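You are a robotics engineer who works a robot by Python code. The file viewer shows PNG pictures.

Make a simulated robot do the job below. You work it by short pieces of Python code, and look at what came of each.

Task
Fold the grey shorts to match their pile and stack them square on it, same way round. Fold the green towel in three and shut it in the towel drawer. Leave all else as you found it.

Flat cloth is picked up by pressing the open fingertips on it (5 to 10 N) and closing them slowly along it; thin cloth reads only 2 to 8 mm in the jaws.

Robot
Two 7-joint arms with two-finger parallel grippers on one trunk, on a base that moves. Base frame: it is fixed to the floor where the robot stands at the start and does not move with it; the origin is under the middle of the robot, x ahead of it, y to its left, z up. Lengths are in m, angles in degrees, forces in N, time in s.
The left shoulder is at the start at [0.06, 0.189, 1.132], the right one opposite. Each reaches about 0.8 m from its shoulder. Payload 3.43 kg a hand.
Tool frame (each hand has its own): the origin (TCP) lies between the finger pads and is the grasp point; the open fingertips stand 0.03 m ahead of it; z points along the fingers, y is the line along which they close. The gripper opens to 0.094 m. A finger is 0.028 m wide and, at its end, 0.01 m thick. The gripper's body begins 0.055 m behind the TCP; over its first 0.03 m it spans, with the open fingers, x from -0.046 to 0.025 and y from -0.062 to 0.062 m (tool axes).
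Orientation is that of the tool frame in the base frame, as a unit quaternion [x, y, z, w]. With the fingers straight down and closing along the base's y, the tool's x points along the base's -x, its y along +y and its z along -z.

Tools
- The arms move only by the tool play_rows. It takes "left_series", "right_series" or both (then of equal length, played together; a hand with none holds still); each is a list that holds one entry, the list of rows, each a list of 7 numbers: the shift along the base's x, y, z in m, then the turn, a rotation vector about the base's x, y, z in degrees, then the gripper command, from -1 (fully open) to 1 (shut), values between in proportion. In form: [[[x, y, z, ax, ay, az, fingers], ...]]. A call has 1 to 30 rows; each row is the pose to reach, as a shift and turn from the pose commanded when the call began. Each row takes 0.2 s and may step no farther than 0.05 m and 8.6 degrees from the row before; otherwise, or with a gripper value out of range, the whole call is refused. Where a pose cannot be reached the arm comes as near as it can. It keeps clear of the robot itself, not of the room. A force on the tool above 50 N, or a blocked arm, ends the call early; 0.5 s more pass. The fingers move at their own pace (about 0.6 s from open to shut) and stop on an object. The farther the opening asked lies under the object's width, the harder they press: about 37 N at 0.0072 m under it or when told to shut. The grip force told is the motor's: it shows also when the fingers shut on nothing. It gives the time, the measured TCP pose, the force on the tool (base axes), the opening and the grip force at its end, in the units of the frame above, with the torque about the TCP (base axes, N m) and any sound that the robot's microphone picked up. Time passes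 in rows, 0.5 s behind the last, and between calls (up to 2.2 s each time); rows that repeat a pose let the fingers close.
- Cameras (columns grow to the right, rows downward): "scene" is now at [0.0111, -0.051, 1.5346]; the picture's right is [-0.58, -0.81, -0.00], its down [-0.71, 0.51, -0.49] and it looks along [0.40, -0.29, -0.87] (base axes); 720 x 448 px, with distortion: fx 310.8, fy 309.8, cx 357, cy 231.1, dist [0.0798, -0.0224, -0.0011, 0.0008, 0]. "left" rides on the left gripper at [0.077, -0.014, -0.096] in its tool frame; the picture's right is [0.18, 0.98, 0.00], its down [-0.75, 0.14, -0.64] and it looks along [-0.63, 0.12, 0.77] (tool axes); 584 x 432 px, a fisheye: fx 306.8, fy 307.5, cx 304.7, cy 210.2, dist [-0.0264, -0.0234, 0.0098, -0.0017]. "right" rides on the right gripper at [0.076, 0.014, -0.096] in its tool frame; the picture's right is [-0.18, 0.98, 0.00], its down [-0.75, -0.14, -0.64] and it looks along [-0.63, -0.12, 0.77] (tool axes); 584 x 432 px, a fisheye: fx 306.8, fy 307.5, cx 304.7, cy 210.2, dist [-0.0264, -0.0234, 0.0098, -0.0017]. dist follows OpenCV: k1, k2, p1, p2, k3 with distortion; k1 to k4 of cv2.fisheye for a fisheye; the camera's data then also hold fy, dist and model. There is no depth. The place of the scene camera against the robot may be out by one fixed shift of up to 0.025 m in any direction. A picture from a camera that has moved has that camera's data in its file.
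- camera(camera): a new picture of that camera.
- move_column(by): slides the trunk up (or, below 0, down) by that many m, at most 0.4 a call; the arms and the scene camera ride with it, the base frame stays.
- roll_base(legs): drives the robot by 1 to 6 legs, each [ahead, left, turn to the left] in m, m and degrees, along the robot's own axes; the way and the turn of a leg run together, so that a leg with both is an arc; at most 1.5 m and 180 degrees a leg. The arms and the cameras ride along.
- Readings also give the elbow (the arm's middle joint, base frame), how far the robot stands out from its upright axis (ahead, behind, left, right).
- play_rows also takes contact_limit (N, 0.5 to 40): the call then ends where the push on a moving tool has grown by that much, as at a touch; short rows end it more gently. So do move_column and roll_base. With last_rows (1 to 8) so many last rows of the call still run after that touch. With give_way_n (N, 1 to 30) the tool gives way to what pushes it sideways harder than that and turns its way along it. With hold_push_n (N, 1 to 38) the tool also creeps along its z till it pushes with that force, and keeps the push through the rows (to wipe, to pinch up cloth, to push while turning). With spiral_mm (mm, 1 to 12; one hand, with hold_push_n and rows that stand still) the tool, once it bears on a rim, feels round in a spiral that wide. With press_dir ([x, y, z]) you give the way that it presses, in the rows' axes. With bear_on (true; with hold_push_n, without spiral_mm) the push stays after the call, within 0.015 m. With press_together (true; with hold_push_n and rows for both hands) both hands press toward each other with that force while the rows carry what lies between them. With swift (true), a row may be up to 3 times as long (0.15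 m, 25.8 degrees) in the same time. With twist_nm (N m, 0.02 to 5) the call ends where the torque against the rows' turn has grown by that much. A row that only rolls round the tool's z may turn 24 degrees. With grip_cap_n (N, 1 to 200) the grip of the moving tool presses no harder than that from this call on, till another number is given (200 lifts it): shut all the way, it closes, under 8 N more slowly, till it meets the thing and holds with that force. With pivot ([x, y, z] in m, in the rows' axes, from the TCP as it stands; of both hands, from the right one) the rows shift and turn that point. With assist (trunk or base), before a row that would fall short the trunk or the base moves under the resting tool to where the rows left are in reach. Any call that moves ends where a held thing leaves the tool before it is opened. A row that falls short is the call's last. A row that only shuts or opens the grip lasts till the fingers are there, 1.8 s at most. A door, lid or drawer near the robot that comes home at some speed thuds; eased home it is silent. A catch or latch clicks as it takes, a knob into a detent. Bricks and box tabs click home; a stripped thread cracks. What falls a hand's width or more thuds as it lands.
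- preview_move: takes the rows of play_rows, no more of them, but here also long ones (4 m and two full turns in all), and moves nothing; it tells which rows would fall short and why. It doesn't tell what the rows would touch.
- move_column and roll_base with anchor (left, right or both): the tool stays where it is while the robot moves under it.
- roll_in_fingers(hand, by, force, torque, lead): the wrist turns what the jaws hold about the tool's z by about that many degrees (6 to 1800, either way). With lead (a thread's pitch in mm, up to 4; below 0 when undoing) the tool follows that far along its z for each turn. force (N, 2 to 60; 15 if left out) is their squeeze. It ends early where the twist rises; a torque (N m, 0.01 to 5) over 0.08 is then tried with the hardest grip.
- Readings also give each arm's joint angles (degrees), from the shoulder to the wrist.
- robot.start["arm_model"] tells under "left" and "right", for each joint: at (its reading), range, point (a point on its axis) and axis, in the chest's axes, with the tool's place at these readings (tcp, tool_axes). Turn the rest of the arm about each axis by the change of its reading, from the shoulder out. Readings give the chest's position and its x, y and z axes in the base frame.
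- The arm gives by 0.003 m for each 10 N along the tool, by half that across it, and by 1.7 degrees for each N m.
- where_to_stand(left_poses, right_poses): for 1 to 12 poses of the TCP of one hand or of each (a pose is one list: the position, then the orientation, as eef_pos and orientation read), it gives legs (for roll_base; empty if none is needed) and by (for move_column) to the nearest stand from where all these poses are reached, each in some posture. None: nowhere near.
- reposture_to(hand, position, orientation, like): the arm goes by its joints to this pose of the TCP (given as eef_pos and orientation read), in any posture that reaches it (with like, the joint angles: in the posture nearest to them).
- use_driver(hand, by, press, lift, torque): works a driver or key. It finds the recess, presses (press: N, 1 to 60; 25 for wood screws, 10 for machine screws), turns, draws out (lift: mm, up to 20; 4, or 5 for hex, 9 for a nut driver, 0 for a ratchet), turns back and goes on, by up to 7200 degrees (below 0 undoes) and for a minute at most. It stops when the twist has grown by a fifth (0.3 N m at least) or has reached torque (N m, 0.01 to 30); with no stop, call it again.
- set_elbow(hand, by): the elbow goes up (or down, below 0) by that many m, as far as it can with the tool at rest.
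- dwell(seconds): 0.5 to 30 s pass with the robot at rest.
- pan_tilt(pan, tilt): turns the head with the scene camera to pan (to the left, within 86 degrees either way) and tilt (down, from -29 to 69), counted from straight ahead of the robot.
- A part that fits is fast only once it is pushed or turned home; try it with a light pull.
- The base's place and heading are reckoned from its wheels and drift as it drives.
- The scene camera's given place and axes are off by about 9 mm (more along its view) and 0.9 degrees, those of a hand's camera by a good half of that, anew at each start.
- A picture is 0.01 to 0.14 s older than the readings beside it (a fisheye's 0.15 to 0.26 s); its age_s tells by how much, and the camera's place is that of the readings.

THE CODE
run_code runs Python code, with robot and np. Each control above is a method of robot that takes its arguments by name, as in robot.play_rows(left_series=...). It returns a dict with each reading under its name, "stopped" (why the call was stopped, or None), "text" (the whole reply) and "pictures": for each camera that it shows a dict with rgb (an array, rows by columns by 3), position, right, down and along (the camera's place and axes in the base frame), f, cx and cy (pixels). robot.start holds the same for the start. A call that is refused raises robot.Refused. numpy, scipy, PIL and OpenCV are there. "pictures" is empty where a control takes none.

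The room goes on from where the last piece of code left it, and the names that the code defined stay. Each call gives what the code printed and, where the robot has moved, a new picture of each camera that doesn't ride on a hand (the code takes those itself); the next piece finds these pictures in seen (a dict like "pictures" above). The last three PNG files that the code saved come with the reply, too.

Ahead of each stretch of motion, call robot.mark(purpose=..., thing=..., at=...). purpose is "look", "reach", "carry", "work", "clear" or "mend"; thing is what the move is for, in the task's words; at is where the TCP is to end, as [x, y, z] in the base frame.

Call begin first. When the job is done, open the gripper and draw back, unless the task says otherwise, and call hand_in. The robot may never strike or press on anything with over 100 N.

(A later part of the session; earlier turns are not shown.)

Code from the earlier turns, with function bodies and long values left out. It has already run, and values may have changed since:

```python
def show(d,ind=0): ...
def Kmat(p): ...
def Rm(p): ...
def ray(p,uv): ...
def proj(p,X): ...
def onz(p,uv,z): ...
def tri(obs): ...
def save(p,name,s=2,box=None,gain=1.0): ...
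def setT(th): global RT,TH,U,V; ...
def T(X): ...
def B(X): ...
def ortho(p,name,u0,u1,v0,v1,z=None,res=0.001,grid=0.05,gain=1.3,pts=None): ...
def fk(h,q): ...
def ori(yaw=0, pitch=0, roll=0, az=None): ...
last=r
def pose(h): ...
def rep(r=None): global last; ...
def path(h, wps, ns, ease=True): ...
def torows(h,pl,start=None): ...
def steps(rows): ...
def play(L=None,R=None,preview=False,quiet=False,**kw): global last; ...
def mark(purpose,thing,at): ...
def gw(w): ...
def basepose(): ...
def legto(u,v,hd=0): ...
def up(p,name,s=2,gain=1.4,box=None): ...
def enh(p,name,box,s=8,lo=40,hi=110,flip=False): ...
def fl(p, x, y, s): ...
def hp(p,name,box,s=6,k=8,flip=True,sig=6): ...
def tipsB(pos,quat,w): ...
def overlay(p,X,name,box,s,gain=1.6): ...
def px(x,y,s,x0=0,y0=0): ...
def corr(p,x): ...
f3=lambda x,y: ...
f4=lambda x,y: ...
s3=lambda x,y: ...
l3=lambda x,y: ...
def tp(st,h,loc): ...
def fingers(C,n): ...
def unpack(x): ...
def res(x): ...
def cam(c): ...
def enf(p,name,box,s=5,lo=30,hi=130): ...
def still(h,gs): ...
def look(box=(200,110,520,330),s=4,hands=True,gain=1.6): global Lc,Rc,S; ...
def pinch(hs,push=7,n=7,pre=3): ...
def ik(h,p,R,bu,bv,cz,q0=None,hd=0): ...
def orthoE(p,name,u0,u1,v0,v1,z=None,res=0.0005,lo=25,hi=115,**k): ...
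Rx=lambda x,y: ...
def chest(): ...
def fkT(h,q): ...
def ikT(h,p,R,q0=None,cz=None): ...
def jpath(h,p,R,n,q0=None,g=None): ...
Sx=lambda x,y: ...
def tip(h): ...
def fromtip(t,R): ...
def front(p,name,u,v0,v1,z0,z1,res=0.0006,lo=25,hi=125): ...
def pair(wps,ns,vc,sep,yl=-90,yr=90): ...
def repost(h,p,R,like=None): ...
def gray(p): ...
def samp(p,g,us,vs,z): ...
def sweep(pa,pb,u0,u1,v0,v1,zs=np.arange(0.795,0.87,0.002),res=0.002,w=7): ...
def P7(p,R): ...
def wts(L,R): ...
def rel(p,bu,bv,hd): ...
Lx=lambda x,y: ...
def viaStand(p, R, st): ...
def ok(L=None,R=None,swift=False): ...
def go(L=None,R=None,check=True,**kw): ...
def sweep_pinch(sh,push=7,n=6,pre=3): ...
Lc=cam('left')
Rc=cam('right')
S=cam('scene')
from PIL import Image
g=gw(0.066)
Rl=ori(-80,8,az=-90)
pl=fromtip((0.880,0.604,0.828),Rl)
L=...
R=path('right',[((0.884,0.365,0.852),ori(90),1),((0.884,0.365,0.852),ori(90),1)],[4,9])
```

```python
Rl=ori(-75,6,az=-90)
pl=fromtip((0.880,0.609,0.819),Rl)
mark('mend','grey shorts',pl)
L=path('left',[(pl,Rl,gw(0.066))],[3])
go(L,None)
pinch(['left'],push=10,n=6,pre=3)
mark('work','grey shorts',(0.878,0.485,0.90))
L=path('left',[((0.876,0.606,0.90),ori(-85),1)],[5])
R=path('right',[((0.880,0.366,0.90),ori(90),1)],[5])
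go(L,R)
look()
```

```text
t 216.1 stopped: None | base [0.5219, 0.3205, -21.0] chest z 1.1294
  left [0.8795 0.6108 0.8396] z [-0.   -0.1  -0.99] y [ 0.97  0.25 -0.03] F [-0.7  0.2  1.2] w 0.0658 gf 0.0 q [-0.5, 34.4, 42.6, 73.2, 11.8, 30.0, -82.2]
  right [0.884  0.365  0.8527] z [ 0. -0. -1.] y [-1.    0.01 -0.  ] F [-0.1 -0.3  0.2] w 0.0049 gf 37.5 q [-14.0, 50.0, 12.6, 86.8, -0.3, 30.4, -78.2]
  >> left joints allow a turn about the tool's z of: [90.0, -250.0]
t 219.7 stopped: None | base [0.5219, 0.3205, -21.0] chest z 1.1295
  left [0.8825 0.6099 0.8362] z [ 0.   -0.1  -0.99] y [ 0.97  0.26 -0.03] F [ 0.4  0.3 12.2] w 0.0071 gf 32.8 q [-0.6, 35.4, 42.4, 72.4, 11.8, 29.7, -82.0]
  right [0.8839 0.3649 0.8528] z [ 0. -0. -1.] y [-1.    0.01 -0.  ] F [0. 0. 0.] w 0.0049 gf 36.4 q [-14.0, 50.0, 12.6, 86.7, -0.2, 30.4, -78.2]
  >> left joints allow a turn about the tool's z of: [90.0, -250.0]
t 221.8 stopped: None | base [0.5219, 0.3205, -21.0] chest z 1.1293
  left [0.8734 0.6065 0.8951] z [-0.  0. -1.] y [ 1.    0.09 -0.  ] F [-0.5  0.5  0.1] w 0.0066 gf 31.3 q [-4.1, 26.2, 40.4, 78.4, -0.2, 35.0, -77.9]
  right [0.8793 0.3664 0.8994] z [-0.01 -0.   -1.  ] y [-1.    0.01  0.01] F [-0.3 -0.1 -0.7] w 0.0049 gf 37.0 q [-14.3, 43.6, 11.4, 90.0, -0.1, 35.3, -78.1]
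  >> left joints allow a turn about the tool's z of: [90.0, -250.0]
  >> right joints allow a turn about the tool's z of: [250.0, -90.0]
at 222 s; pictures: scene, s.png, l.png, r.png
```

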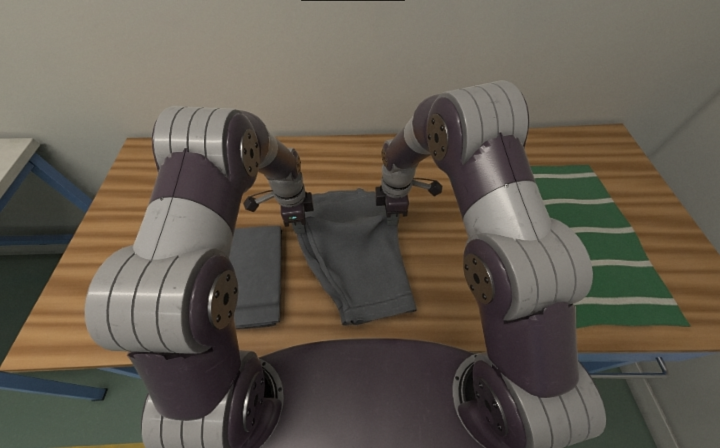

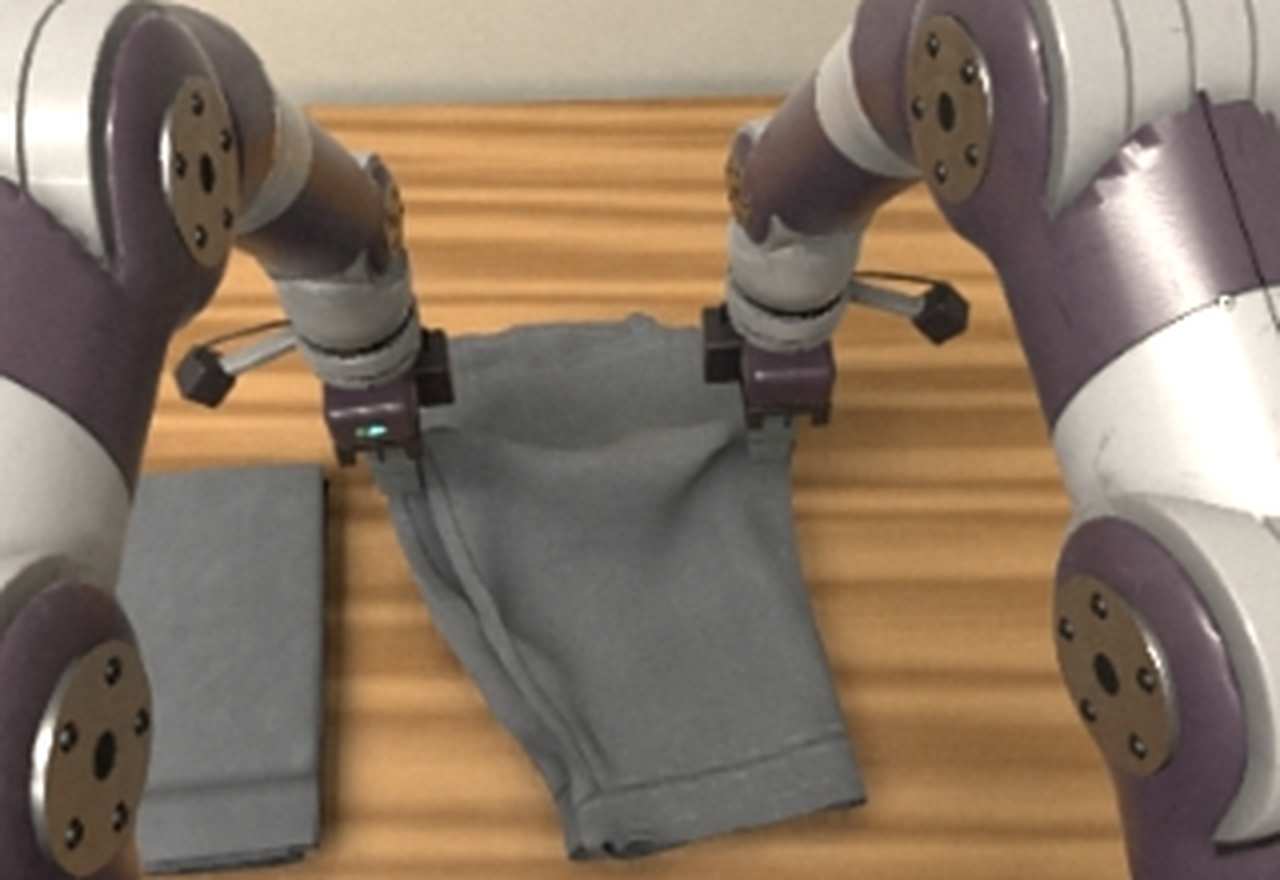

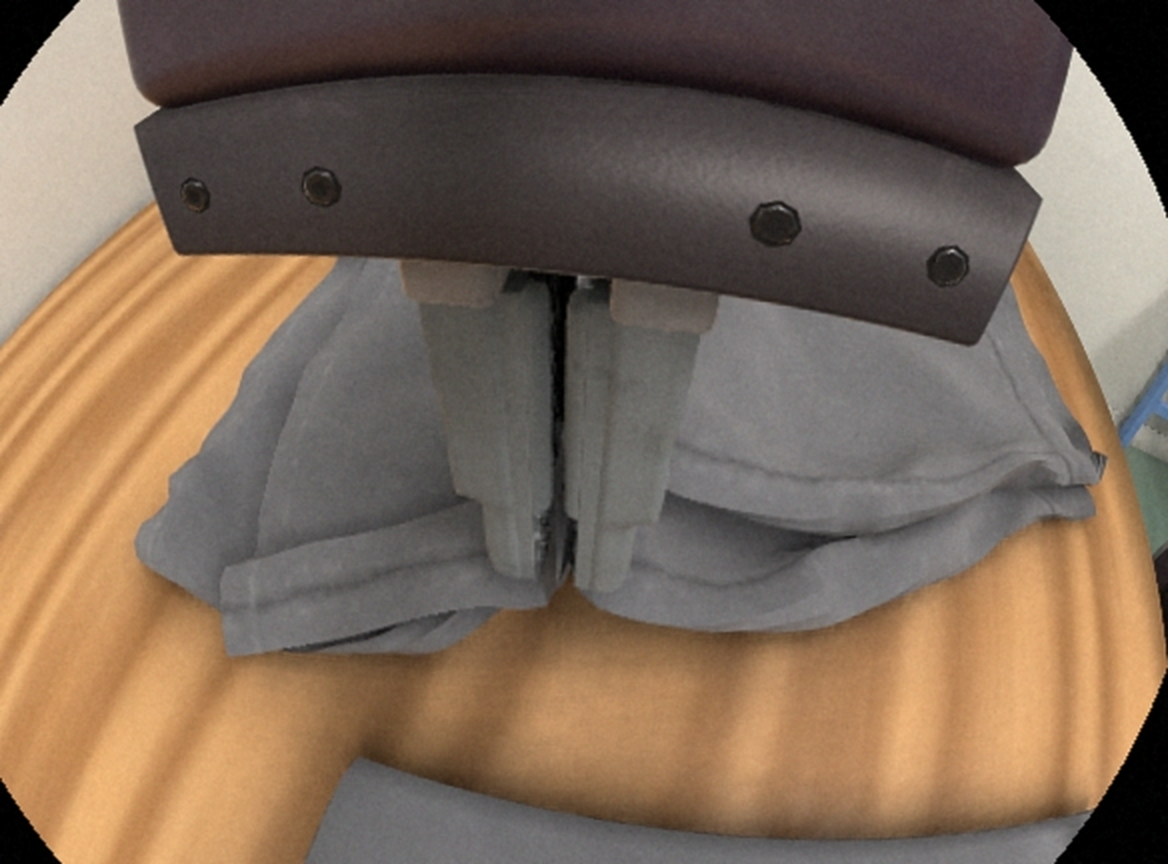

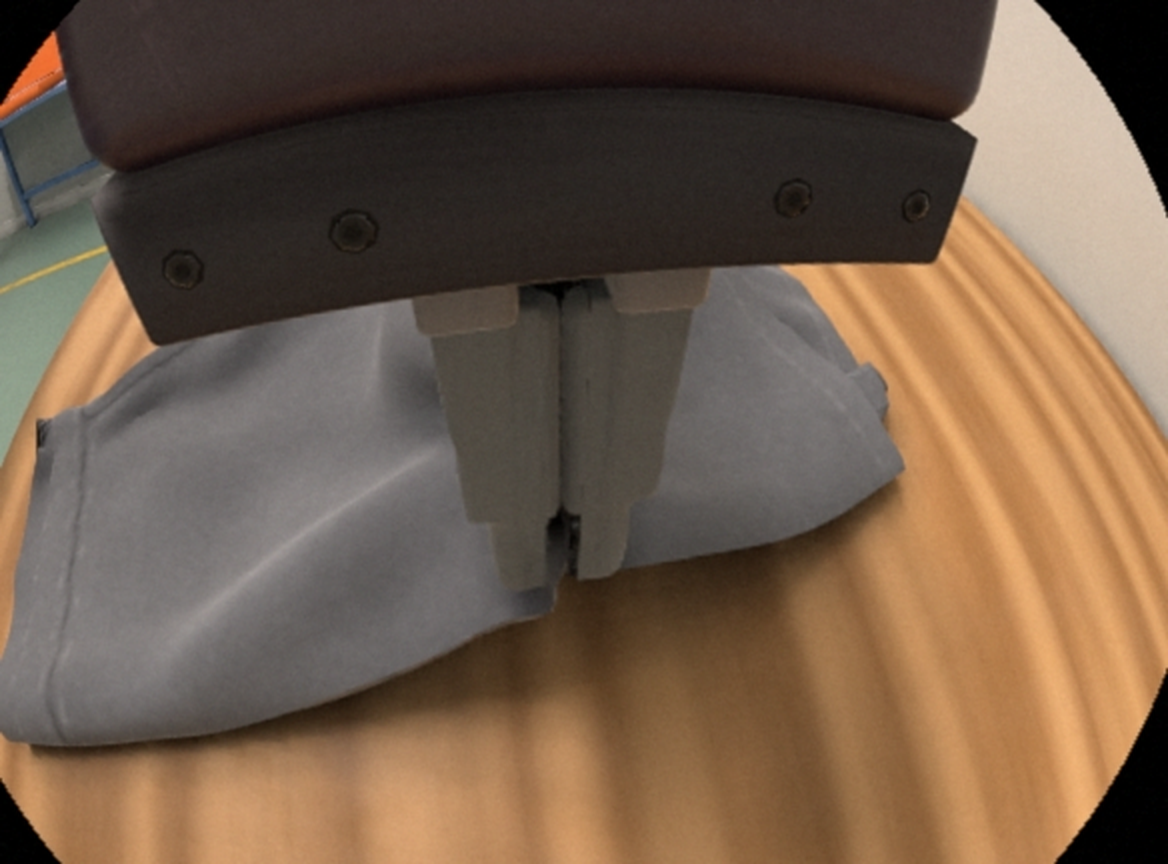

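```python
mark('work','grey shorts',(0.80,0.487,1.15))
L=path('left',[((0.86,0.608,1.03),ori(-88),1),((0.80,0.609,1.15),ori(-90),1)],[6,6])
R=path('right',[((0.865,0.365,1.03),ori(90),1),((0.80,0.364,1.15),ori(90),1)],[6,6])
go(L,R)
look()
```

```text
NOT OK [(np.float64(0.0235), np.float64(0.52)), (np.float64(0.0243), np.float64(0.09))] left hand would fall short: row 9, 10, 11, 12 (row 9: joint 6 at its end (1 is at the shoulder); short by 0.004 m and 0.0 degrees; the last pose is in reach with the trunk moved by 0.05 m; with assist the robot looks for a place from which the rows are in reach)
right hand would fall short: row 9, 10, 11, 12 (row 9: joint 6 at its end (1 is at the shoulder); short by 0.024 m and 0.0 degrees; the last pose is in reach with the trunk moved by 0.1 m; with assist the robot looks for a place from which the rows are in reach)
Traceback (most recent call last):
  File "code93", line 4, in <module>
    go(L,R)
    ~~^^^^^
  File "code75", line 11, in go
    if check and not ok(L,R,kw.get('swift',False)): raise RuntimeError('preview failed')
                                                    ^^^^^^^^^^^^^^^^^^^^^^^^^^^^^^^^^^^^
RuntimeError: preview failed
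at 222 s; pictures: scene
```

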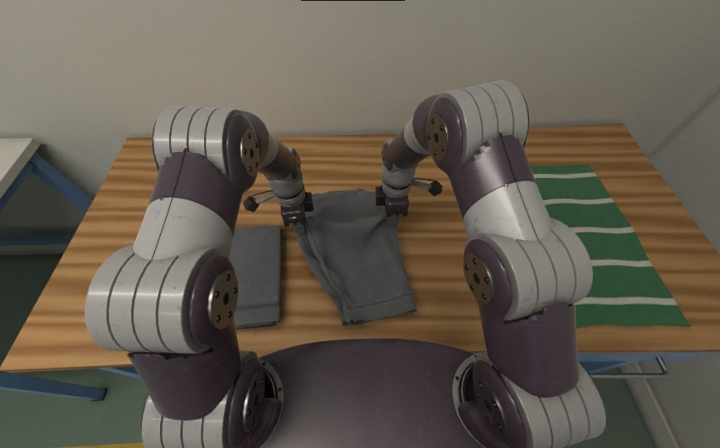

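```python
print(ik('left',np.array([0.80,0.92,1.15]),ori(-90),0.39,0.80,1.24,q0=last['left_joint angles']))
print([ (j['range']) for j in robot.start['arm_model']['left']['joints']] if 'joints' in robot.start['arm_model']['left'] else robot.start['arm_model']['left'])
```

```text
(array([-11.2973,   2.5159,  34.8022,  93.2842,  -0.0617,  49.4837,
       -78.6606]), np.float64(7.347557791911962e-05))
{'at': [-34.71, 41.75, 21.39, 87.77, 0.17, 28.69, 34.86], 'range': [[-129.0, 129.0], [-18.0, 155.0], [-26.0, 95.0], [2.0, 147.0], [-164.0, 164.0], [-115.0, 55.0], [-172.0, 172.0]], 'point': [[0.0586, 0.19, -0.0997], [0.0585, 0.1902, 0.0003], [0.1452, 0.1301, 0.1189], [0.2745, 0.0406, 0.16], [0.3341, -0.0007, 0.1013], [0.4078, -0.0518, -0.0592], [0.4082, -0.0522, -0.1292]], 'axis': [[-0.0013, 0.0012, 1.0], [0.5694, 0.8221, -0.0002], [0.5694, 0.8221, -0.0002], [0.5694, 0.8221, -0.0002], [-0.4009, 0.2779, 0.873], [0.5672, 0.8235, -0.0017], [-0.0063, 0.0063, 1.0]], 'slides': [False, False, False, False, False, False, False], 'tcp': [0.4091, -0.0531, -0.2642], 'tool_axes': [[-1.0, -0.0052, -0.0062], [-0.0052, 1.0, -0.0064], [0.0063, -0.0063, -1.0]]}
at 222 s; pictures: none, as the robot has not moved
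```

```python
def chk(h,pts,bu,bv,cz,q0=None,hd=0,pr=True):
    q=q0 if q0 is not None else last[h+'_joint angles']; out=[]
    for p,R in pts:
        q,e=ik(h,np.array(p,float),R,bu,bv,cz,q0=q,hd=hd); out.append((np.round(q).astype(int).tolist(),round(float(e),4)))
    if pr:
        for o in out: print('   ',h,o)
    return out
way=[(0.70,1.13,0),(0.68,1.09,0),(0.74,1.02,-5),(0.83,0.96,-15),(0.89,0.90,-25),(0.915,0.86,-35),(0.915,0.855,-45)]
for bu,cz in [(0.39,1.24),(0.42,1.24),(0.42,1.20)]:
    print(bu,cz)
    for h,v,y in [('left',0.93,-90),('right',0.69,90)]:
        chk(h,[(fromtip((u,v,z-0.02),ori(y,pt,az=0)),ori(y,pt,az=0)) for u,z,pt in way],bu,0.81,cz)
```

```text
0.39 1.24
    left ([-16, -13, 38, 116, 0, 39, -74], 0.0002)
    left ([-17, -12, 44, 119, 0, 30, -73], 0.0001)
    left ([-13, 10, 45, 101, 2, 29, -79], 0.0001)
    left ([-9, 42, 33, 72, 3, 48, -83], 0.0003)
    left ([-8, 81, -12, 76, 4, 52, -85], 27.4654)
    left ([-7, 89, -12, 67, 5, 52, -86], 64.2294)
    left ([-7, 89, -12, 68, 5, 52, -86], 92.6496)
    right ([-15, 3, 12, 132, 0, 33, -75], 0.0002)
    right ([-16, 5, 17, 135, 0, 22, -74], 0.0001)
    right ([-12, 26, 19, 118, 3, 22, -81], 0.0001)
    right ([-9, 53, 11, 88, 3, 44, -84], 0.0003)
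    right ([-7, 81, -12, 76, 4, 52, -85], 27.2638)
    right ([-7, 89, -12, 67, 5, 52, -86], 64.0495)
    right ([-6, 89, -12, 68, 5, 52, -87], 92.4827)
0.42 1.24
    left ([-18, -15, 34, 124, 0, 36, -72], 0.0003)
    left ([-19, -14, 40, 127, 0, 27, -71], 0.0001)
    left ([-14, 8, 44, 109, 3, 24, -79], 0.0001)
    left ([-10, 39, 33, 81, 4, 42, -83], 0.0003)
    left ([-8, 79, -12, 81, 4, 52, -85], 16.2252)
    left ([-7, 87, -12, 72, 5, 52, -86], 52.5196)
    left ([-7, 88, -12, 72, 6, 52, -87], 80.9512)
    right ([-17, -1, 12, 138, 0, 31, -73], 0.0002)
    right ([-18, 1, 18, 141, 0, 20, -72], 0.0001)
    right ([-13, 22, 21, 124, 4, 18, -80], 0.0002)
    right ([-9, 48, 13, 95, 4, 39, -84], 0.0003)
    right ([-8, 79, -12, 81, 4, 52, -85], 16.0208)
    right ([-7, 87, -12, 72, 5, 52, -86], 52.3389)
    right ([-7, 88, -12, 72, 6, 52, -87], 80.784)
0.42 1.2
    left ([-18, -15, 25, 126, 0, 44, -72], 0.0003)
    left ([-19, -15, 30, 131, 0, 34, -71], 0.0001)
    left ([-14, 6, 34, 115, 2, 29, -78], 0.0001)
    left ([-10, 36, 27, 87, 3, 45, -83], 0.0002)
    left ([-8, 73, -12, 86, 4, 52, -85], 19.9397)
    left ([-7, 81, -12, 78, 5, 52, -86], 54.1645)
    left ([-7, 82, -12, 78, 6, 52, -87], 82.3288)
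    right ([-17, -5, 8, 136, 0, 41, -73], 0.0002)
    right ([-18, -5, 13, 141, 0, 30, -72], 0.0001)
    right ([-13, 16, 18, 126, 3, 25, -79], 0.0001)
    right ([-9, 43, 12, 97, 4, 43, -84], 0.0002)
    right ([-8, 73, -12, 87, 4, 52, -85], 19.729)
    right ([-7, 81, -12, 78, 5, 52, -86], 53.9774)
    right ([-7, 82, -12, 78, 6, 52, -87], 82.1554)
at 222 s; pictures: none, as the robot has not moved
```

```python
mark('work','grey shorts',(0.83,0.487,1.15))
L=path('left',[((0.83,0.609,1.04),ori(-90),1)],[7])
R=path('right',[((0.83,0.364,1.04),ori(90),1)],[7])
go(L,R,quiet=True)
rep(robot.move_column(by=0.11))
look()
```

```text
t 225.5 stopped: None | base [0.5219, 0.3205, -21.0] chest z 1.2401
  left [0.8306 0.6088 1.1501] z [-0. -0. -1.] y [ 1.  0. -0.] F [-0.5  0.3  0. ] w 0.0066 gf 30.9 q [-4.5, 4.0, 35.1, 90.1, 0.1, 50.9, -82.8]
  right [0.8311 0.364  1.1488] z [ 0.  0. -1.] y [-1.   -0.01 -0.  ] F [-0.2 -0.2 -1.7] w 0.0049 gf 36.8 q [-15.3, 22.5, 6.5, 102.7, 0.1, 48.0, -77.9]
at 226 s; pictures: scene, s.png, l.png, r.png
```

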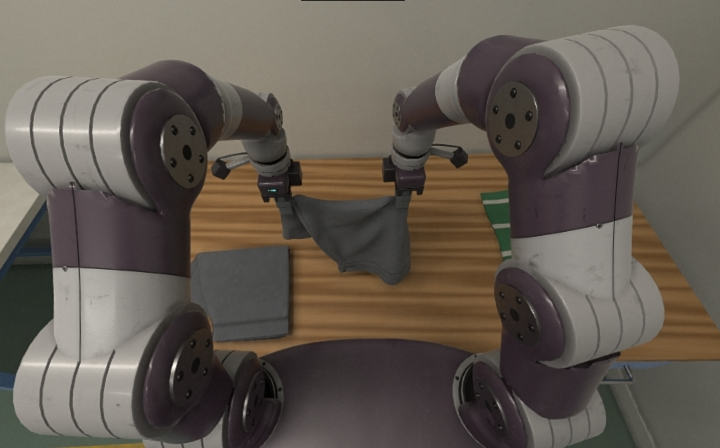

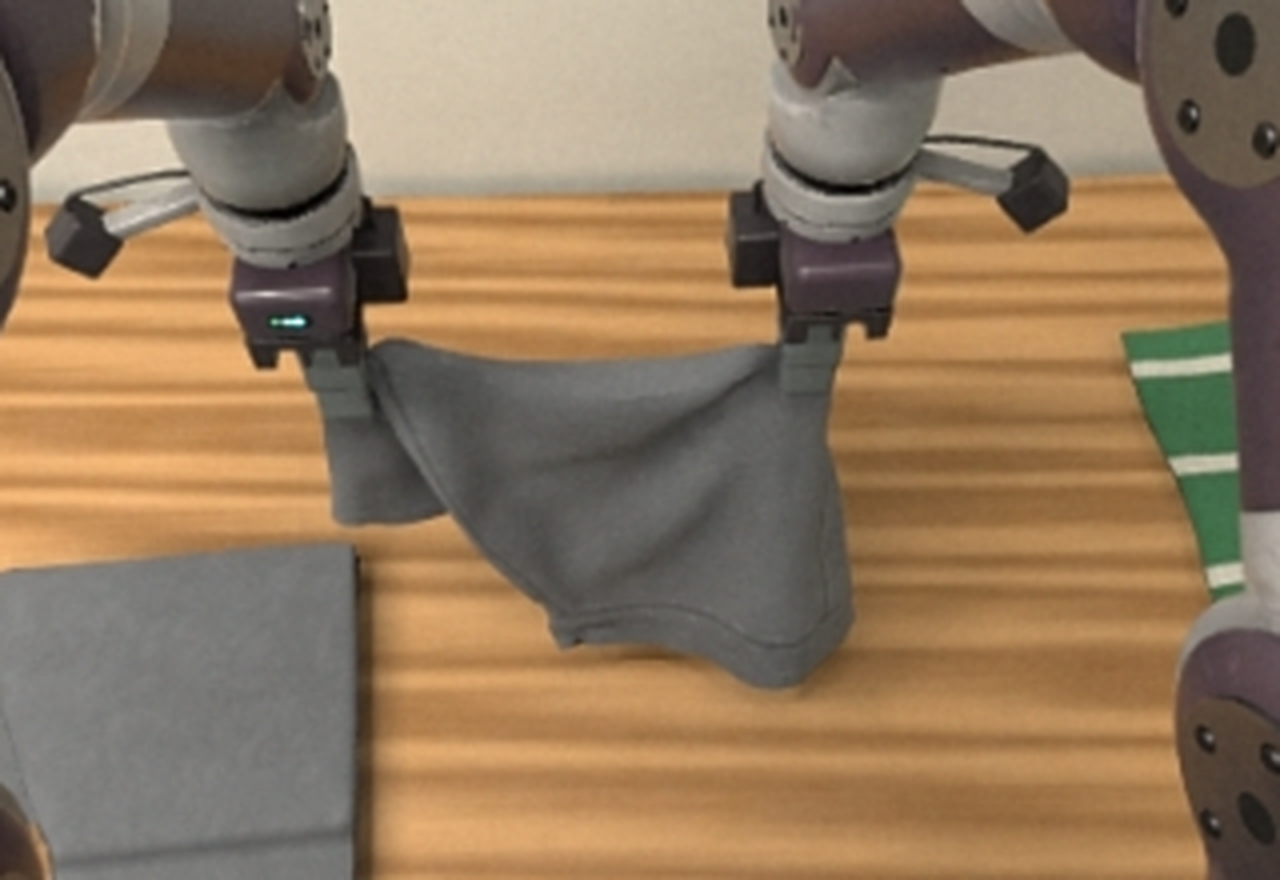

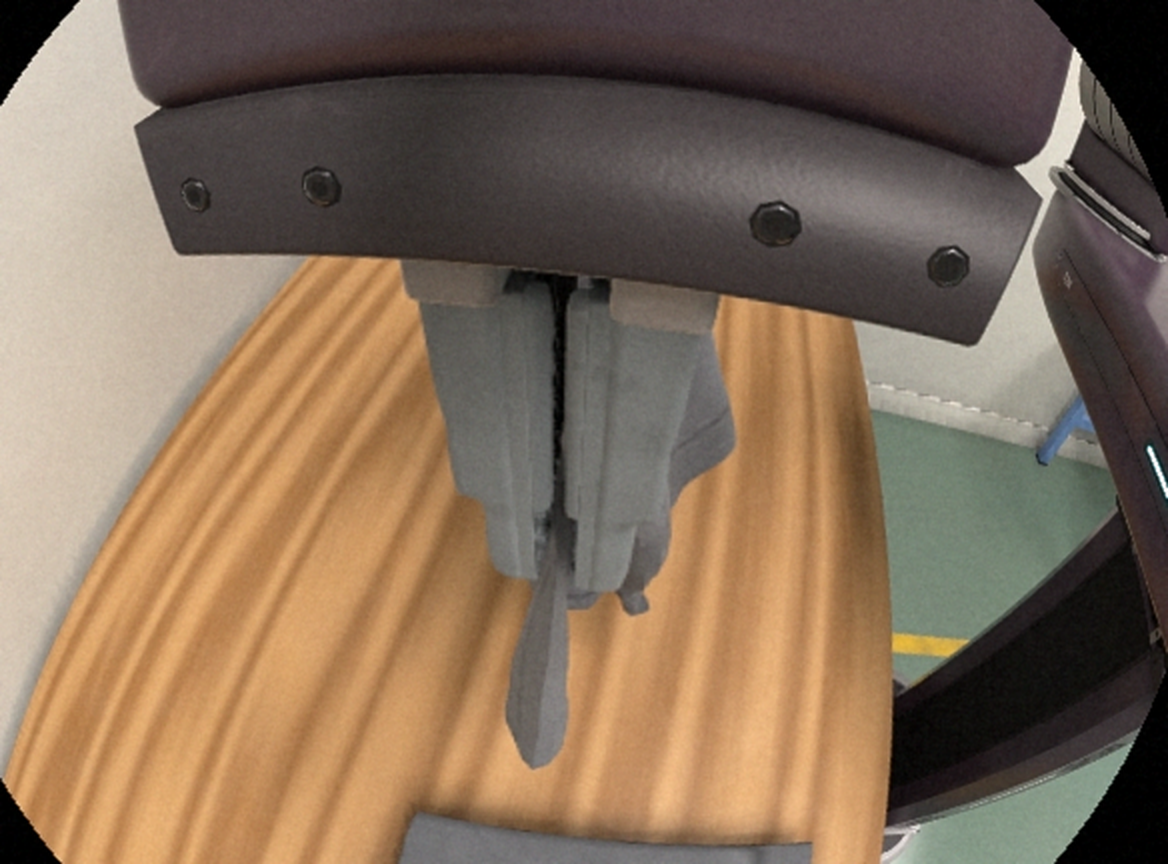

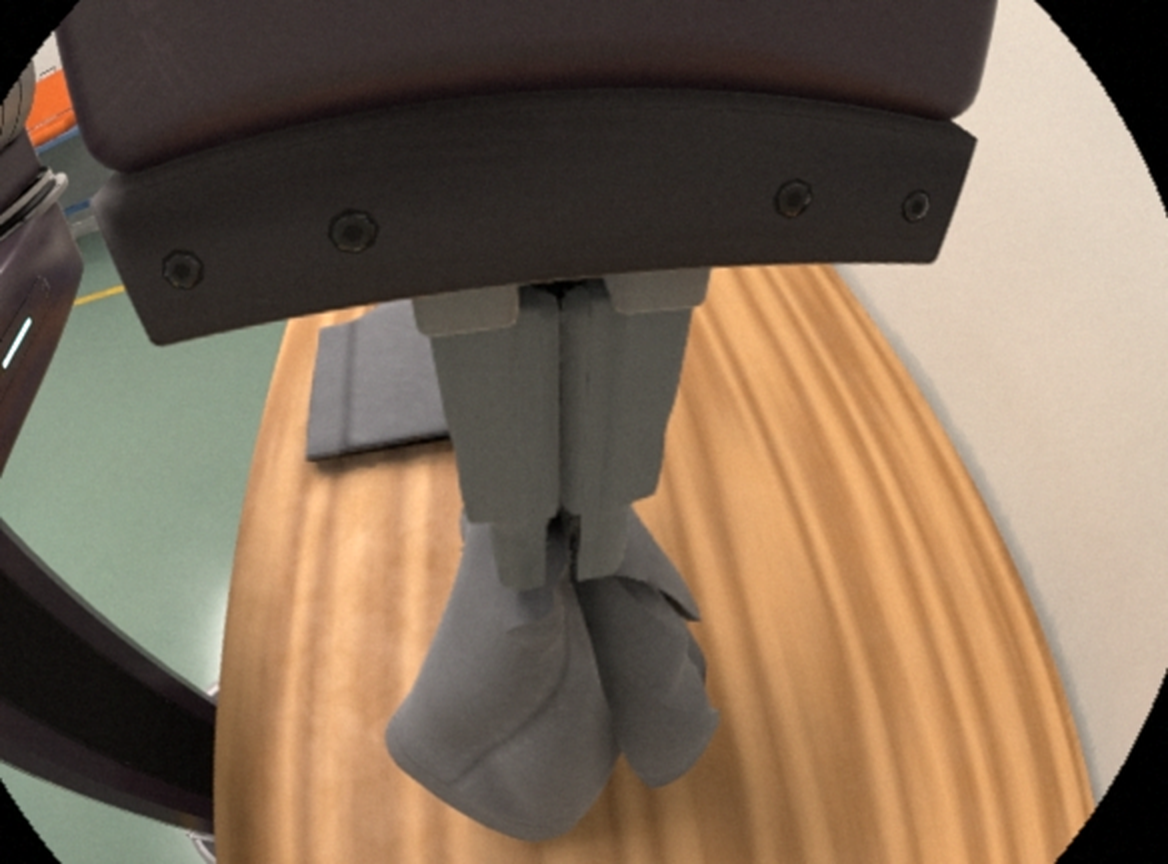

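```python
enf(Rc,'r2.png',(170,220,400,432),s=5,lo=30,hi=150)
enh(S,'s2.png',(265,185,425,295),s=8,lo=35,hi=110)
enf(Lc,'l2.png',(220,140,400,400),s=4,lo=50,hi=160)
```

```text
at 226 s; pictures: r2.png, s2.png, l2.png
```

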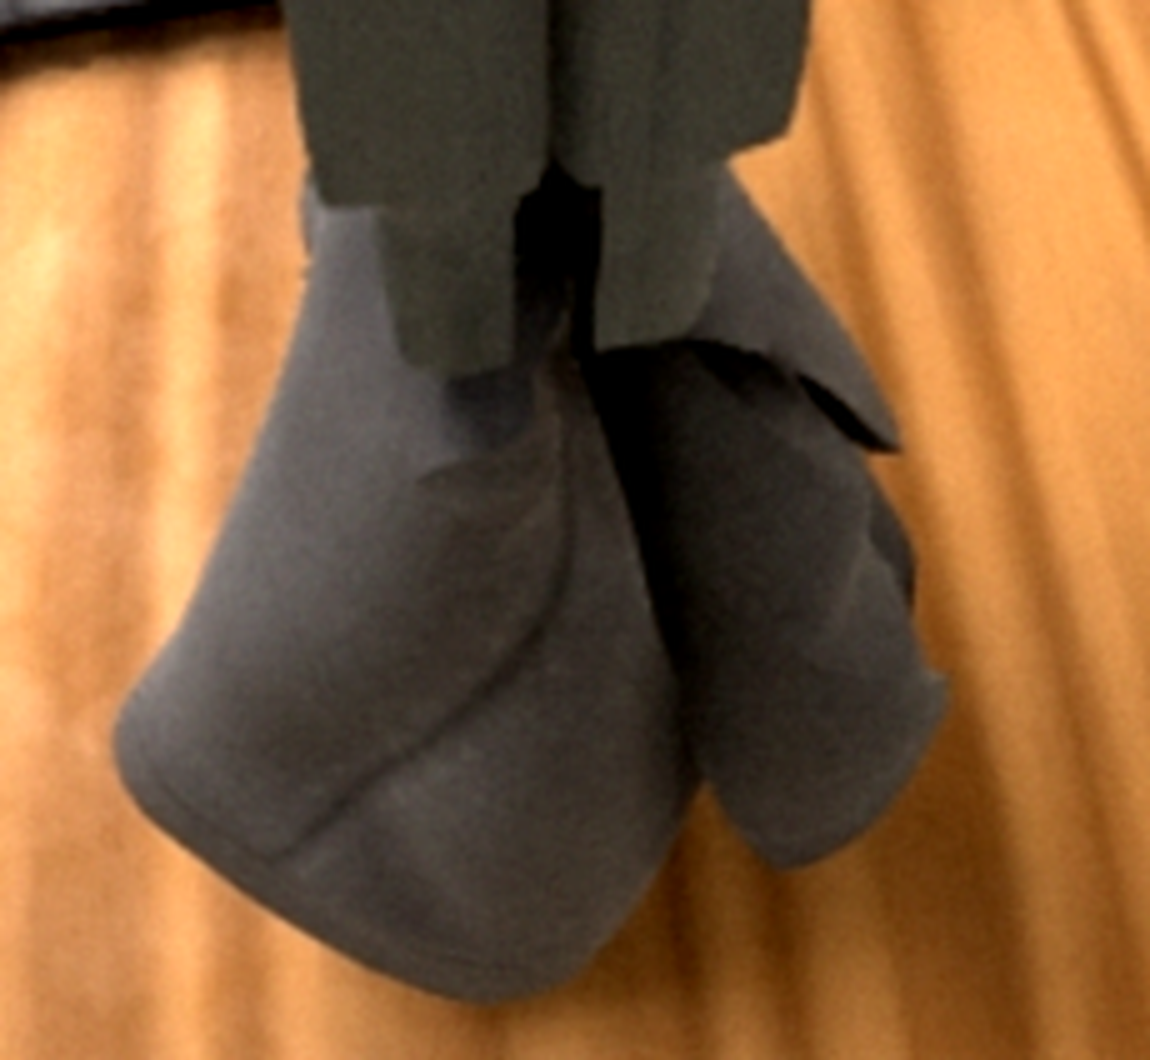

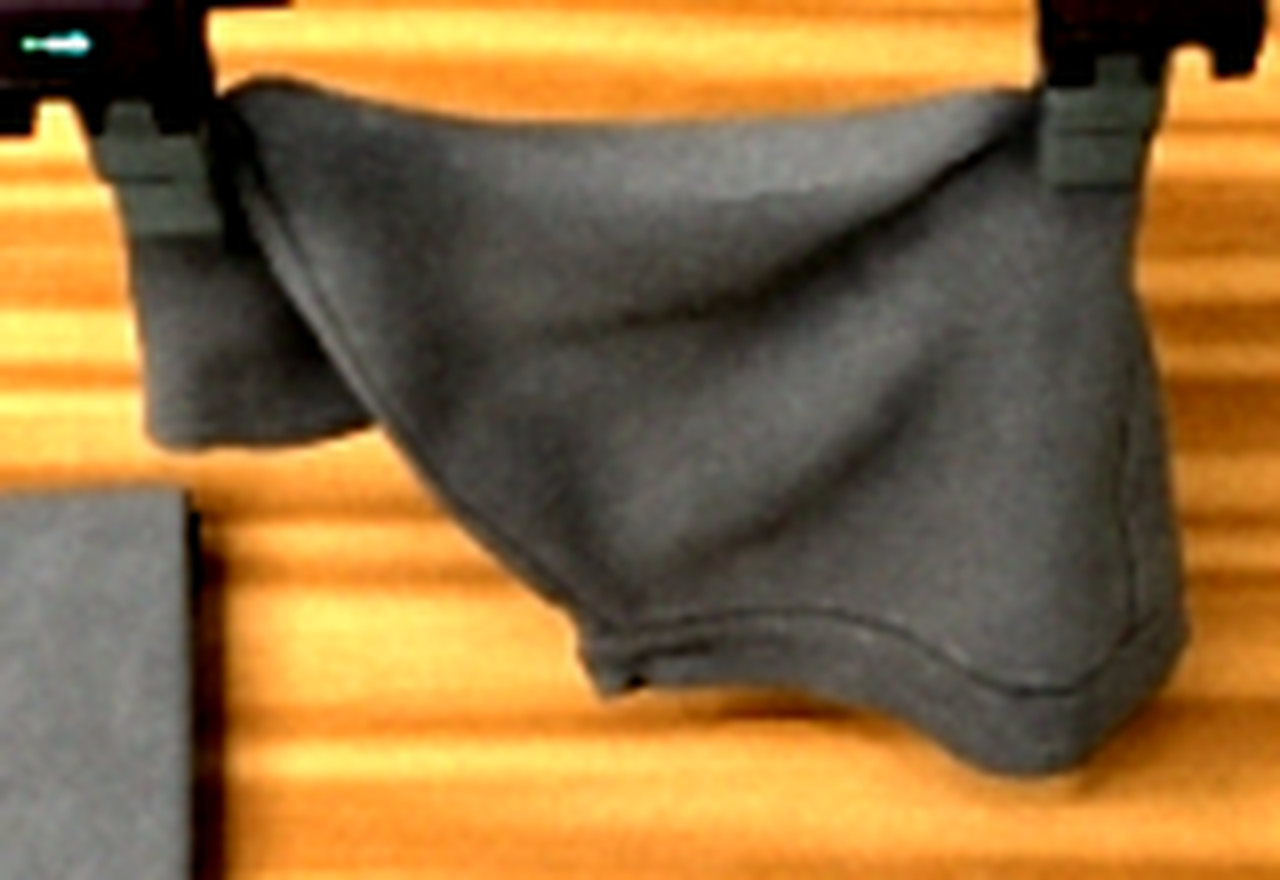

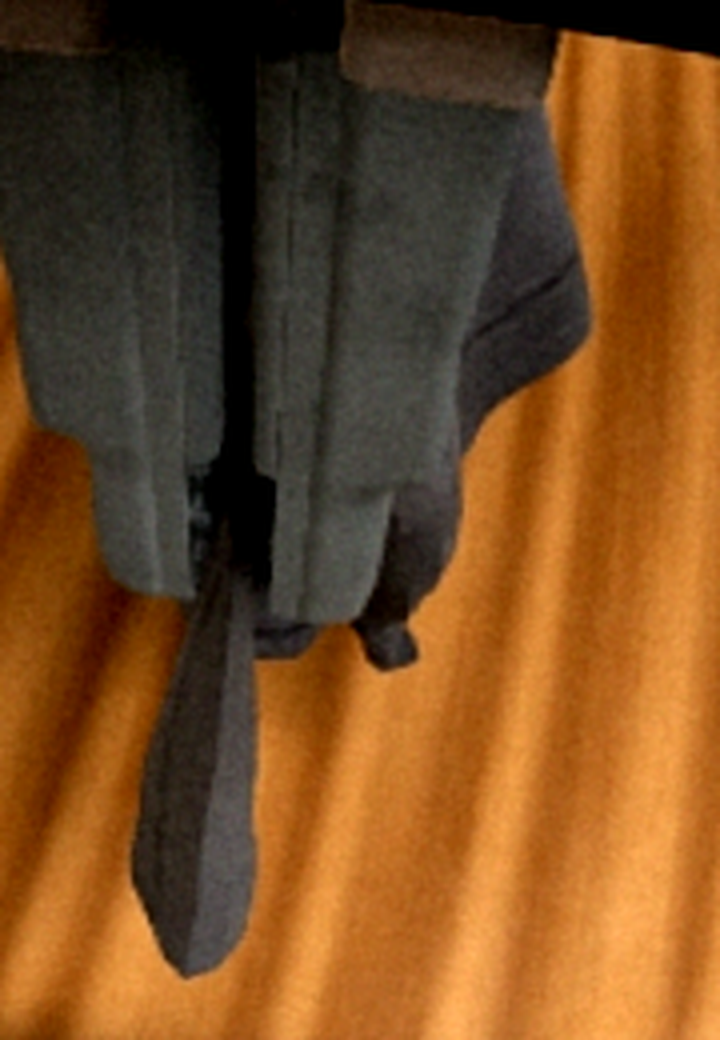

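```python
def rf(x,y,box,s): # flipped enhanced crop -> raw pixel
    return fl(None,box[0]+x/s,box[1]+y/s,1) if False else (584-1-(box[0]+x/s),432-1-(box[1]+y/s))
bR=(170,220,400,432); bL=(220,140,400,400); bS=(265,185,425,295)
for nm,xy in [('upper inseam hem',(900,450)),('lobe side',(945,690)),('lobe tip',(790,865)),('waist far',(490,1000)),('waist near',(115,740)),('seam at band',(280,860))]:
    uv=rf(*xy,bR,5)
    print(nm,[np.round(onz(Rc,uv,z),3).tolist() for z in (0.98,0.94,0.90,0.86,0.82)])
for nm,xy in [('leg tip',(190,975)),('waist c1',(290,655)),('waist c2',(390,668))]:
    uv=rf(*xy,bL,4)
    print(nm,[np.round(onz(Lc,uv,z),3).tolist() for z in (1.0,0.96,0.92,0.88,0.84)])
for nm,xy in [('leg tip',(160,445)),('waist c2',(610,695)),('waist near',(1030,775)),('waist right',(1185,640)),('shadow',(780,712))]:
    uv=(bS[0]+xy[0]/8,bS[1]+xy[1]/8)
    print(nm,[np.round(onz(S,uv,z),3).tolist() for z in (1.0,0.96,0.92,0.88,0.84,0.803)])
```

```text
upper inseam hem [[[0.98, 0.078, 0.98]], [[0.997, 0.088, 0.94]], [[1.014, 0.098, 0.9]], [[1.032, 0.108, 0.86]], [[1.049, 0.118, 0.82]]]
lobe side [[[0.96, 0.035, 0.98]], [[0.974, 0.038, 0.94]], [[0.989, 0.041, 0.9]], [[1.003, 0.044, 0.86]], [[1.017, 0.048, 0.82]]]
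lobe tip [[[0.92, 0.022, 0.98]], [[0.928, 0.024, 0.94]], [[0.936, 0.025, 0.9]], [[0.944, 0.026, 0.86]], [[0.953, 0.028, 0.82]]]
waist far [[[0.865, 0.026, 0.98]], [[0.865, 0.028, 0.94]], [[0.865, 0.03, 0.9]], [[0.865, 0.032, 0.86]], [[0.865, 0.034, 0.82]]]
waist near [[[0.828, 0.095, 0.98]], [[0.823, 0.108, 0.94]], [[0.817, 0.12, 0.9]], [[0.811, 0.133, 0.86]], [[0.805, 0.145, 0.82]]]
seam at band [[[0.846, 0.064, 0.98]], [[0.843, 0.071, 0.94]], [[0.839, 0.079, 0.9]], [[0.836, 0.086, 0.86]], [[0.833, 0.094, 0.82]]]
leg tip [[[0.995, 0.344, 1.0]], [[0.995, 0.338, 0.96]], [[0.996, 0.331, 0.92]], [[0.996, 0.325, 0.88]], [[0.996, 0.318, 0.84]]]
waist c1 [[[0.965, 0.277, 1.0]], [[0.961, 0.26, 0.96]], [[0.956, 0.242, 0.92]], [[0.951, 0.225, 0.88]], [[0.946, 0.207, 0.84]]]
waist c2 [[[0.945, 0.284, 1.0]], [[0.936, 0.267, 0.96]], [[0.928, 0.251, 0.92]], [[0.92, 0.234, 0.88]], [[0.912, 0.217, 0.84]]]
leg tip [[[0.987, 0.343, 1.0]], [[1.013, 0.344, 0.96]], [[1.039, 0.345, 0.92]], [[1.066, 0.347, 0.88]], [[1.092, 0.348, 0.84]], [[1.116, 0.349, 0.803]]]
waist c2 [[[0.852, 0.243, 1.0]], [[0.871, 0.239, 0.96]], [[0.889, 0.234, 0.92]], [[0.907, 0.23, 0.88]], [[0.926, 0.225, 0.84]], [[0.942, 0.221, 0.803]]]
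waist near [[[0.783, 0.141, 1.0]], [[0.797, 0.13, 0.96]], [[0.811, 0.119, 0.92]], [[0.825, 0.109, 0.88]], [[0.839, 0.098, 0.84]], [[0.852, 0.088, 0.803]]]
waist right [[[0.804, 0.08, 1.0]], [[0.819, 0.065, 0.96]], [[0.834, 0.051, 0.92]], [[0.85, 0.037, 0.88]], [[0.865, 0.022, 0.84]], [[0.879, 0.009, 0.803]]]
shadow [[[0.828, 0.2, 1.0]], [[0.845, 0.192, 0.96]], [[0.862, 0.185, 0.92]], [[0.879, 0.178, 0.88]], [[0.895, 0.171, 0.84]], [[0.911, 0.164, 0.803]]]
at 226 s; pictures: none, as the robot has not moved
```

```python
oz=lambda p,uv,z: np.round(T(onz(p,uv,z)[0]),3).tolist()
for nm,xy in [('upper inseam hem',(900,450)),('lobe side',(945,690)),('lobe tip',(790,865)),('waist far',(490,1000)),('waist near',(115,740)),('seam at band',(280,860))]:
    uv=rf(*xy,bR,5)
    print(nm,[oz(Rc,uv,z) for z in (0.98,0.94,0.90,0.86,0.82)])
for nm,xy in [('leg tip',(190,975)),('waist c1',(290,655)),('waist c2',(390,668))]:
    uv=rf(*xy,bL,4)
    print(nm,[oz(Lc,uv,z) for z in (1.0,0.96,0.92,0.88,0.84)])
for nm,xy in [('leg tip',(160,445)),('waist c2',(610,695)),('waist near',(1030,775)),('waist right',(1185,640)),('shadow',(780,712))]:
    uv=(bS[0]+xy[0]/8,bS[1]+xy[1]/8)
    print(nm,[oz(S,uv,z) for z in (1.0,0.96,0.92,0.88,0.84,0.803)])
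Image.fromarray(Rc['rgb']).rotate(180).resize((1168,864)).save('r.png')
```

```text
upper inseam hem [[0.904, 0.387, 0.98], [0.917, 0.402, 0.94], [0.93, 0.417, 0.9], [0.943, 0.432, 0.86], [0.957, 0.447, 0.82]]
lobe side [[0.899, 0.339, 0.98], [0.911, 0.347, 0.94], [0.924, 0.354, 0.9], [0.936, 0.362, 0.86], [0.949, 0.37, 0.82]]
lobe tip [[0.865, 0.315, 0.98], [0.872, 0.318, 0.94], [0.879, 0.322, 0.9], [0.887, 0.326, 0.86], [0.894, 0.33, 0.82]]
waist far [[0.812, 0.301, 0.98], [0.811, 0.302, 0.94], [0.81, 0.304, 0.9], [0.81, 0.306, 0.86], [0.809, 0.308, 0.82]]
waist near [[0.755, 0.354, 0.98], [0.745, 0.364, 0.94], [0.736, 0.374, 0.9], [0.726, 0.384, 0.86], [0.717, 0.394, 0.82]]
seam at band [[0.781, 0.33, 0.98], [0.776, 0.336, 0.94], [0.77, 0.342, 0.9], [0.765, 0.349, 0.86], [0.759, 0.355, 0.82]]
leg tip [[0.833, 0.644, 1.0], [0.836, 0.638, 0.96], [0.838, 0.631, 0.92], [0.84, 0.625, 0.88], [0.842, 0.619, 0.84]]
waist c1 [[0.826, 0.571, 1.0], [0.828, 0.553, 0.96], [0.829, 0.534, 0.92], [0.83, 0.516, 0.88], [0.831, 0.498, 0.84]]
waist c2 [[0.805, 0.57, 1.0], [0.802, 0.552, 0.96], [0.8, 0.534, 0.92], [0.797, 0.515, 0.88], [0.795, 0.497, 0.84]]
leg tip [[0.826, 0.639, 1.0], [0.85, 0.649, 0.96], [0.875, 0.659, 0.92], [0.9, 0.668, 0.88], [0.924, 0.678, 0.84], [0.947, 0.687, 0.803]]
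waist c2 [[0.73, 0.503, 1.0], [0.749, 0.504, 0.96], [0.768, 0.506, 0.92], [0.787, 0.507, 0.88], [0.805, 0.508, 0.84], [0.823, 0.51, 0.803]]
waist near [[0.697, 0.383, 1.0], [0.713, 0.378, 0.96], [0.73, 0.372, 0.92], [0.747, 0.366, 0.88], [0.764, 0.36, 0.84], [0.779, 0.355, 0.803]]
waist right [[0.736, 0.332, 1.0], [0.755, 0.323, 0.96], [0.775, 0.315, 0.92], [0.794, 0.306, 0.88], [0.813, 0.297, 0.84], [0.831, 0.289, 0.803]]
shadow [[0.721, 0.453, 1.0], [0.74, 0.452, 0.96], [0.758, 0.45, 0.92], [0.776, 0.449, 0.88], [0.794, 0.447, 0.84], [0.811, 0.446, 0.803]]
at 226 s; pictures: r.png
```

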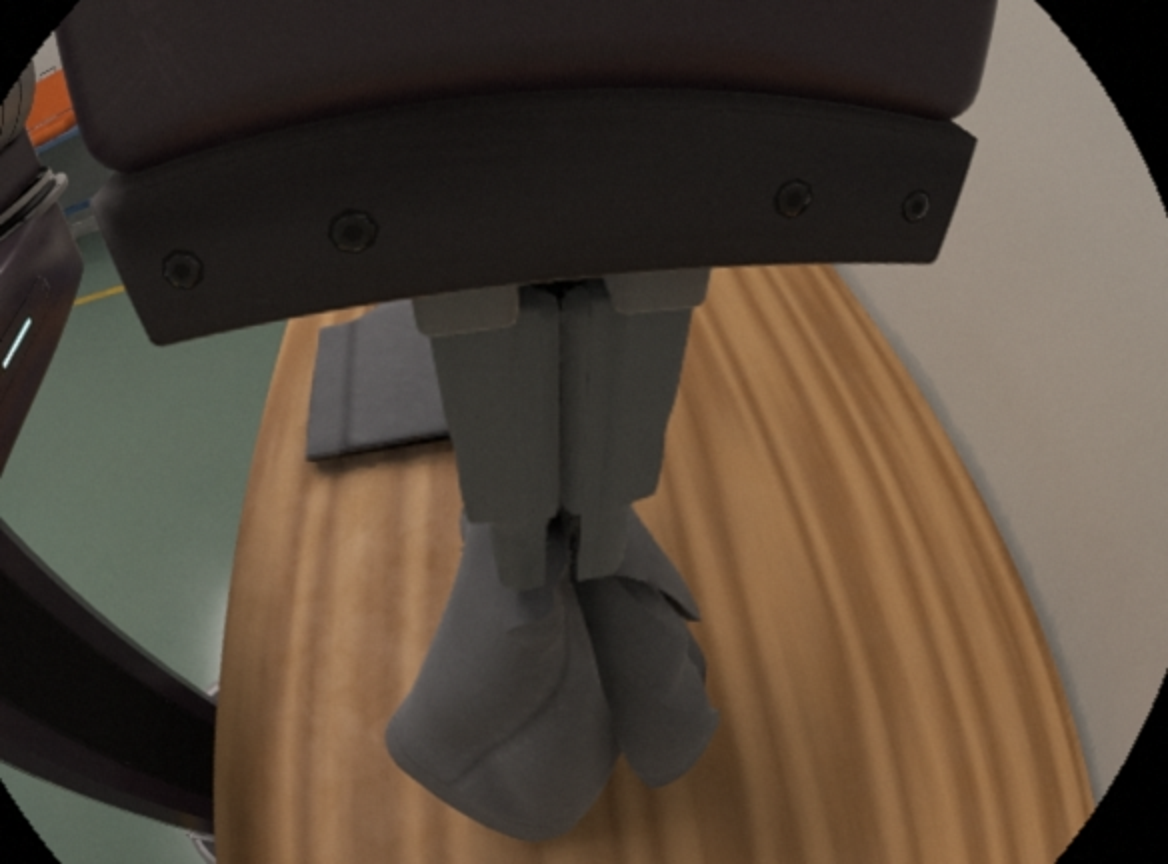

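```python
for bu,cz in [(0.0,1.10),(0.05,1.13),(0.05,1.24),(0.10,1.30)]:
    print('stand',bu,cz)
    for pt in (45,60,75):
        for h,v,y in [('left',0.08,-90),('right',-0.08,90)]:
            for q0 in ([ -12,40,20,80,0,20,-80],[-12,10,60,100,0,-50,-80]):
                R=ori(y,pt,az=0); p=np.array([0.555,v,0.815])-R.apply([0,0,0.03])
                q,e=ik(h,p,R,bu,0,cz,q0=np.array(q0,float))
                if h=='left' or pt==60: print('  ',pt,h,np.round(q).astype(int),round(e,3))
```

```text
stand 0.0 1.1
   45 left [-18  38  35  95  24 -34 -97] 0.0
   45 left [-18  32  47  87  26 -31 -99] 0.0
   60 left [-21  40  46  91  21 -57 -91] 0.0
   60 left [-21  34  57  83  22 -54 -93] 0.0
   60 right [-20  40  46  91  21 -57 -91] 0.0
   60 right [-20  34  57  83  22 -54 -93] 0.0
   75 left [-22  47  53  83  22 -77 -89] 0.0
   75 left [-22  42  62  75  22 -74 -90] 0.0
stand 0.05 1.13
   45 left [-21  37  43  98  22 -43 -91] 0.0
   45 left [-21  30  55  90  24 -40 -93] 0.0
   60 left [-24  41  53  92  23 -65 -87] 0.0
   60 left [-24  35  63  84  24 -62 -89] 0.0
   60 right [-24  41  53  92  23 -66 -87] 0.0
   60 right [-24  35  63  84  23 -62 -89] 0.0
   75 left [-27  50  58  82  26 -85 -85] 0.0
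   75 left [-27  46  67  75  26 -82 -87] 0.0
stand 0.05 1.24
   45 left [-21  59  45  80  20 -48 -88] 0.0
   45 left [-21  54  54  73  21 -46 -90] 0.0
   60 left [-24  66  50  73  23 -68 -86] 0.0
   60 left [-24  63  57  67  23 -66 -87] 0.0
   60 right [-24  66  50  73  22 -68 -86] 0.0
   60 right [-24  63  57  67  23 -66 -87] 0.0
   75 left [-27  78  49  63  26 -84 -85] 0.0
   75 left [-27  76  55  58  26 -83 -86] 0.0
stand 0.1 1.3
   45 left [-26  69  48  74  22 -55 -84] 0.0
   45 left [-26  66  55  68  22 -53 -85] 0.0
   60 left [-30  79  49  66  27 -73 -82] 0.0
   60 left [-30  77  56  60  27 -71 -83] 0.0
   60 right [-29  79  50  66  26 -73 -82] 0.0
   60 right [-29  77  56  60  26 -71 -83] 0.0
   75 left [-33  94  45  55  32 -87 -82] 0.001
   75 left [-33  92  50  51  32 -86 -83] 0.001
at 226 s; pictures: none, as the robot has not moved
```

```python
mark('mend','grey shorts',(0.58,0.52,1.10))
rep(robot.roll_base(legs=[legto(0.25,0.45,0)]))
print(basepose())
th,ya=35,-30
hv=np.array([-np.sin(np.radians(ya)),np.cos(np.radians(ya)),0])
pr=np.array([0.55,0.43,1.15])
pl=pr+0.243*(np.cos(np.radians(th))*hv+np.array([0,0,-np.sin(np.radians(th))]))
Rr=ori(90+ya,12,az=-90+ya); Rl=ori(-90+ya,20,az=-90+ya)
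print(pl,Rr.apply([0,0,1]),Rr.apply([0,1,0]))
L=path('left',[(fromtip(pl,Rl),Rl,1)],[10]); R=path('right',[(fromtip(pr,Rr),Rr,1)],[10])
go(L,R)
look(box=(200,130,520,400),s=4)
```

```text
t 227.7 stopped: None | base [0.3781, 0.346, -18.8] chest z 1.2403
  left [0.676  0.6101 1.1501] z [-0. -0. -1.] y [ 1.    0.05 -0.  ] F [-0.9  0.4  0.1] w 0.0066 gf 30.7 q [-4.5, 4.1, 35.1, 90.0, 0.1, 50.9, -82.8]
  right [0.6867 0.3648 1.1497] z [ 0.  0. -1.] y [-1.   -0.05 -0.  ] F [-0.4 -0.  -2.1] w 0.0049 gf 37.3 q [-15.2, 22.4, 6.5, 102.7, 0.1, 48.1, -78.0]
(array([0.248 , 0.4485]), np.float64(-0.1999999999999993))
[0.6495 0.6024 1.0106] [-0.104  -0.1801 -0.9781] [-0.866  0.5   -0.   ]
NOT OK [(np.float64(0.0123), np.float64(3.81)), (np.float64(0.0153), np.float64(3.52))] right hand would fall short: row 10 (row 10: joint 6 at its end (1 is at the shoulder); short by 0.011 m and 2.0 degrees; the last pose is in reach with the trunk moved by 0.05 m; with assist the robot looks for a place from which the rows are in reach)
Traceback (most recent call last):
  File "code101", line 11, in <module>
    go(L,R)
    ~~^^^^^
  File "code75", line 11, in go
    if check and not ok(L,R,kw.get('swift',False)): raise RuntimeError('preview failed')
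                                                    ^^^^^^^^^^^^^^^^^^^^^^^^^^^^^^^^^^^^
RuntimeError: preview failed
at 228 s; pictures: scene
```

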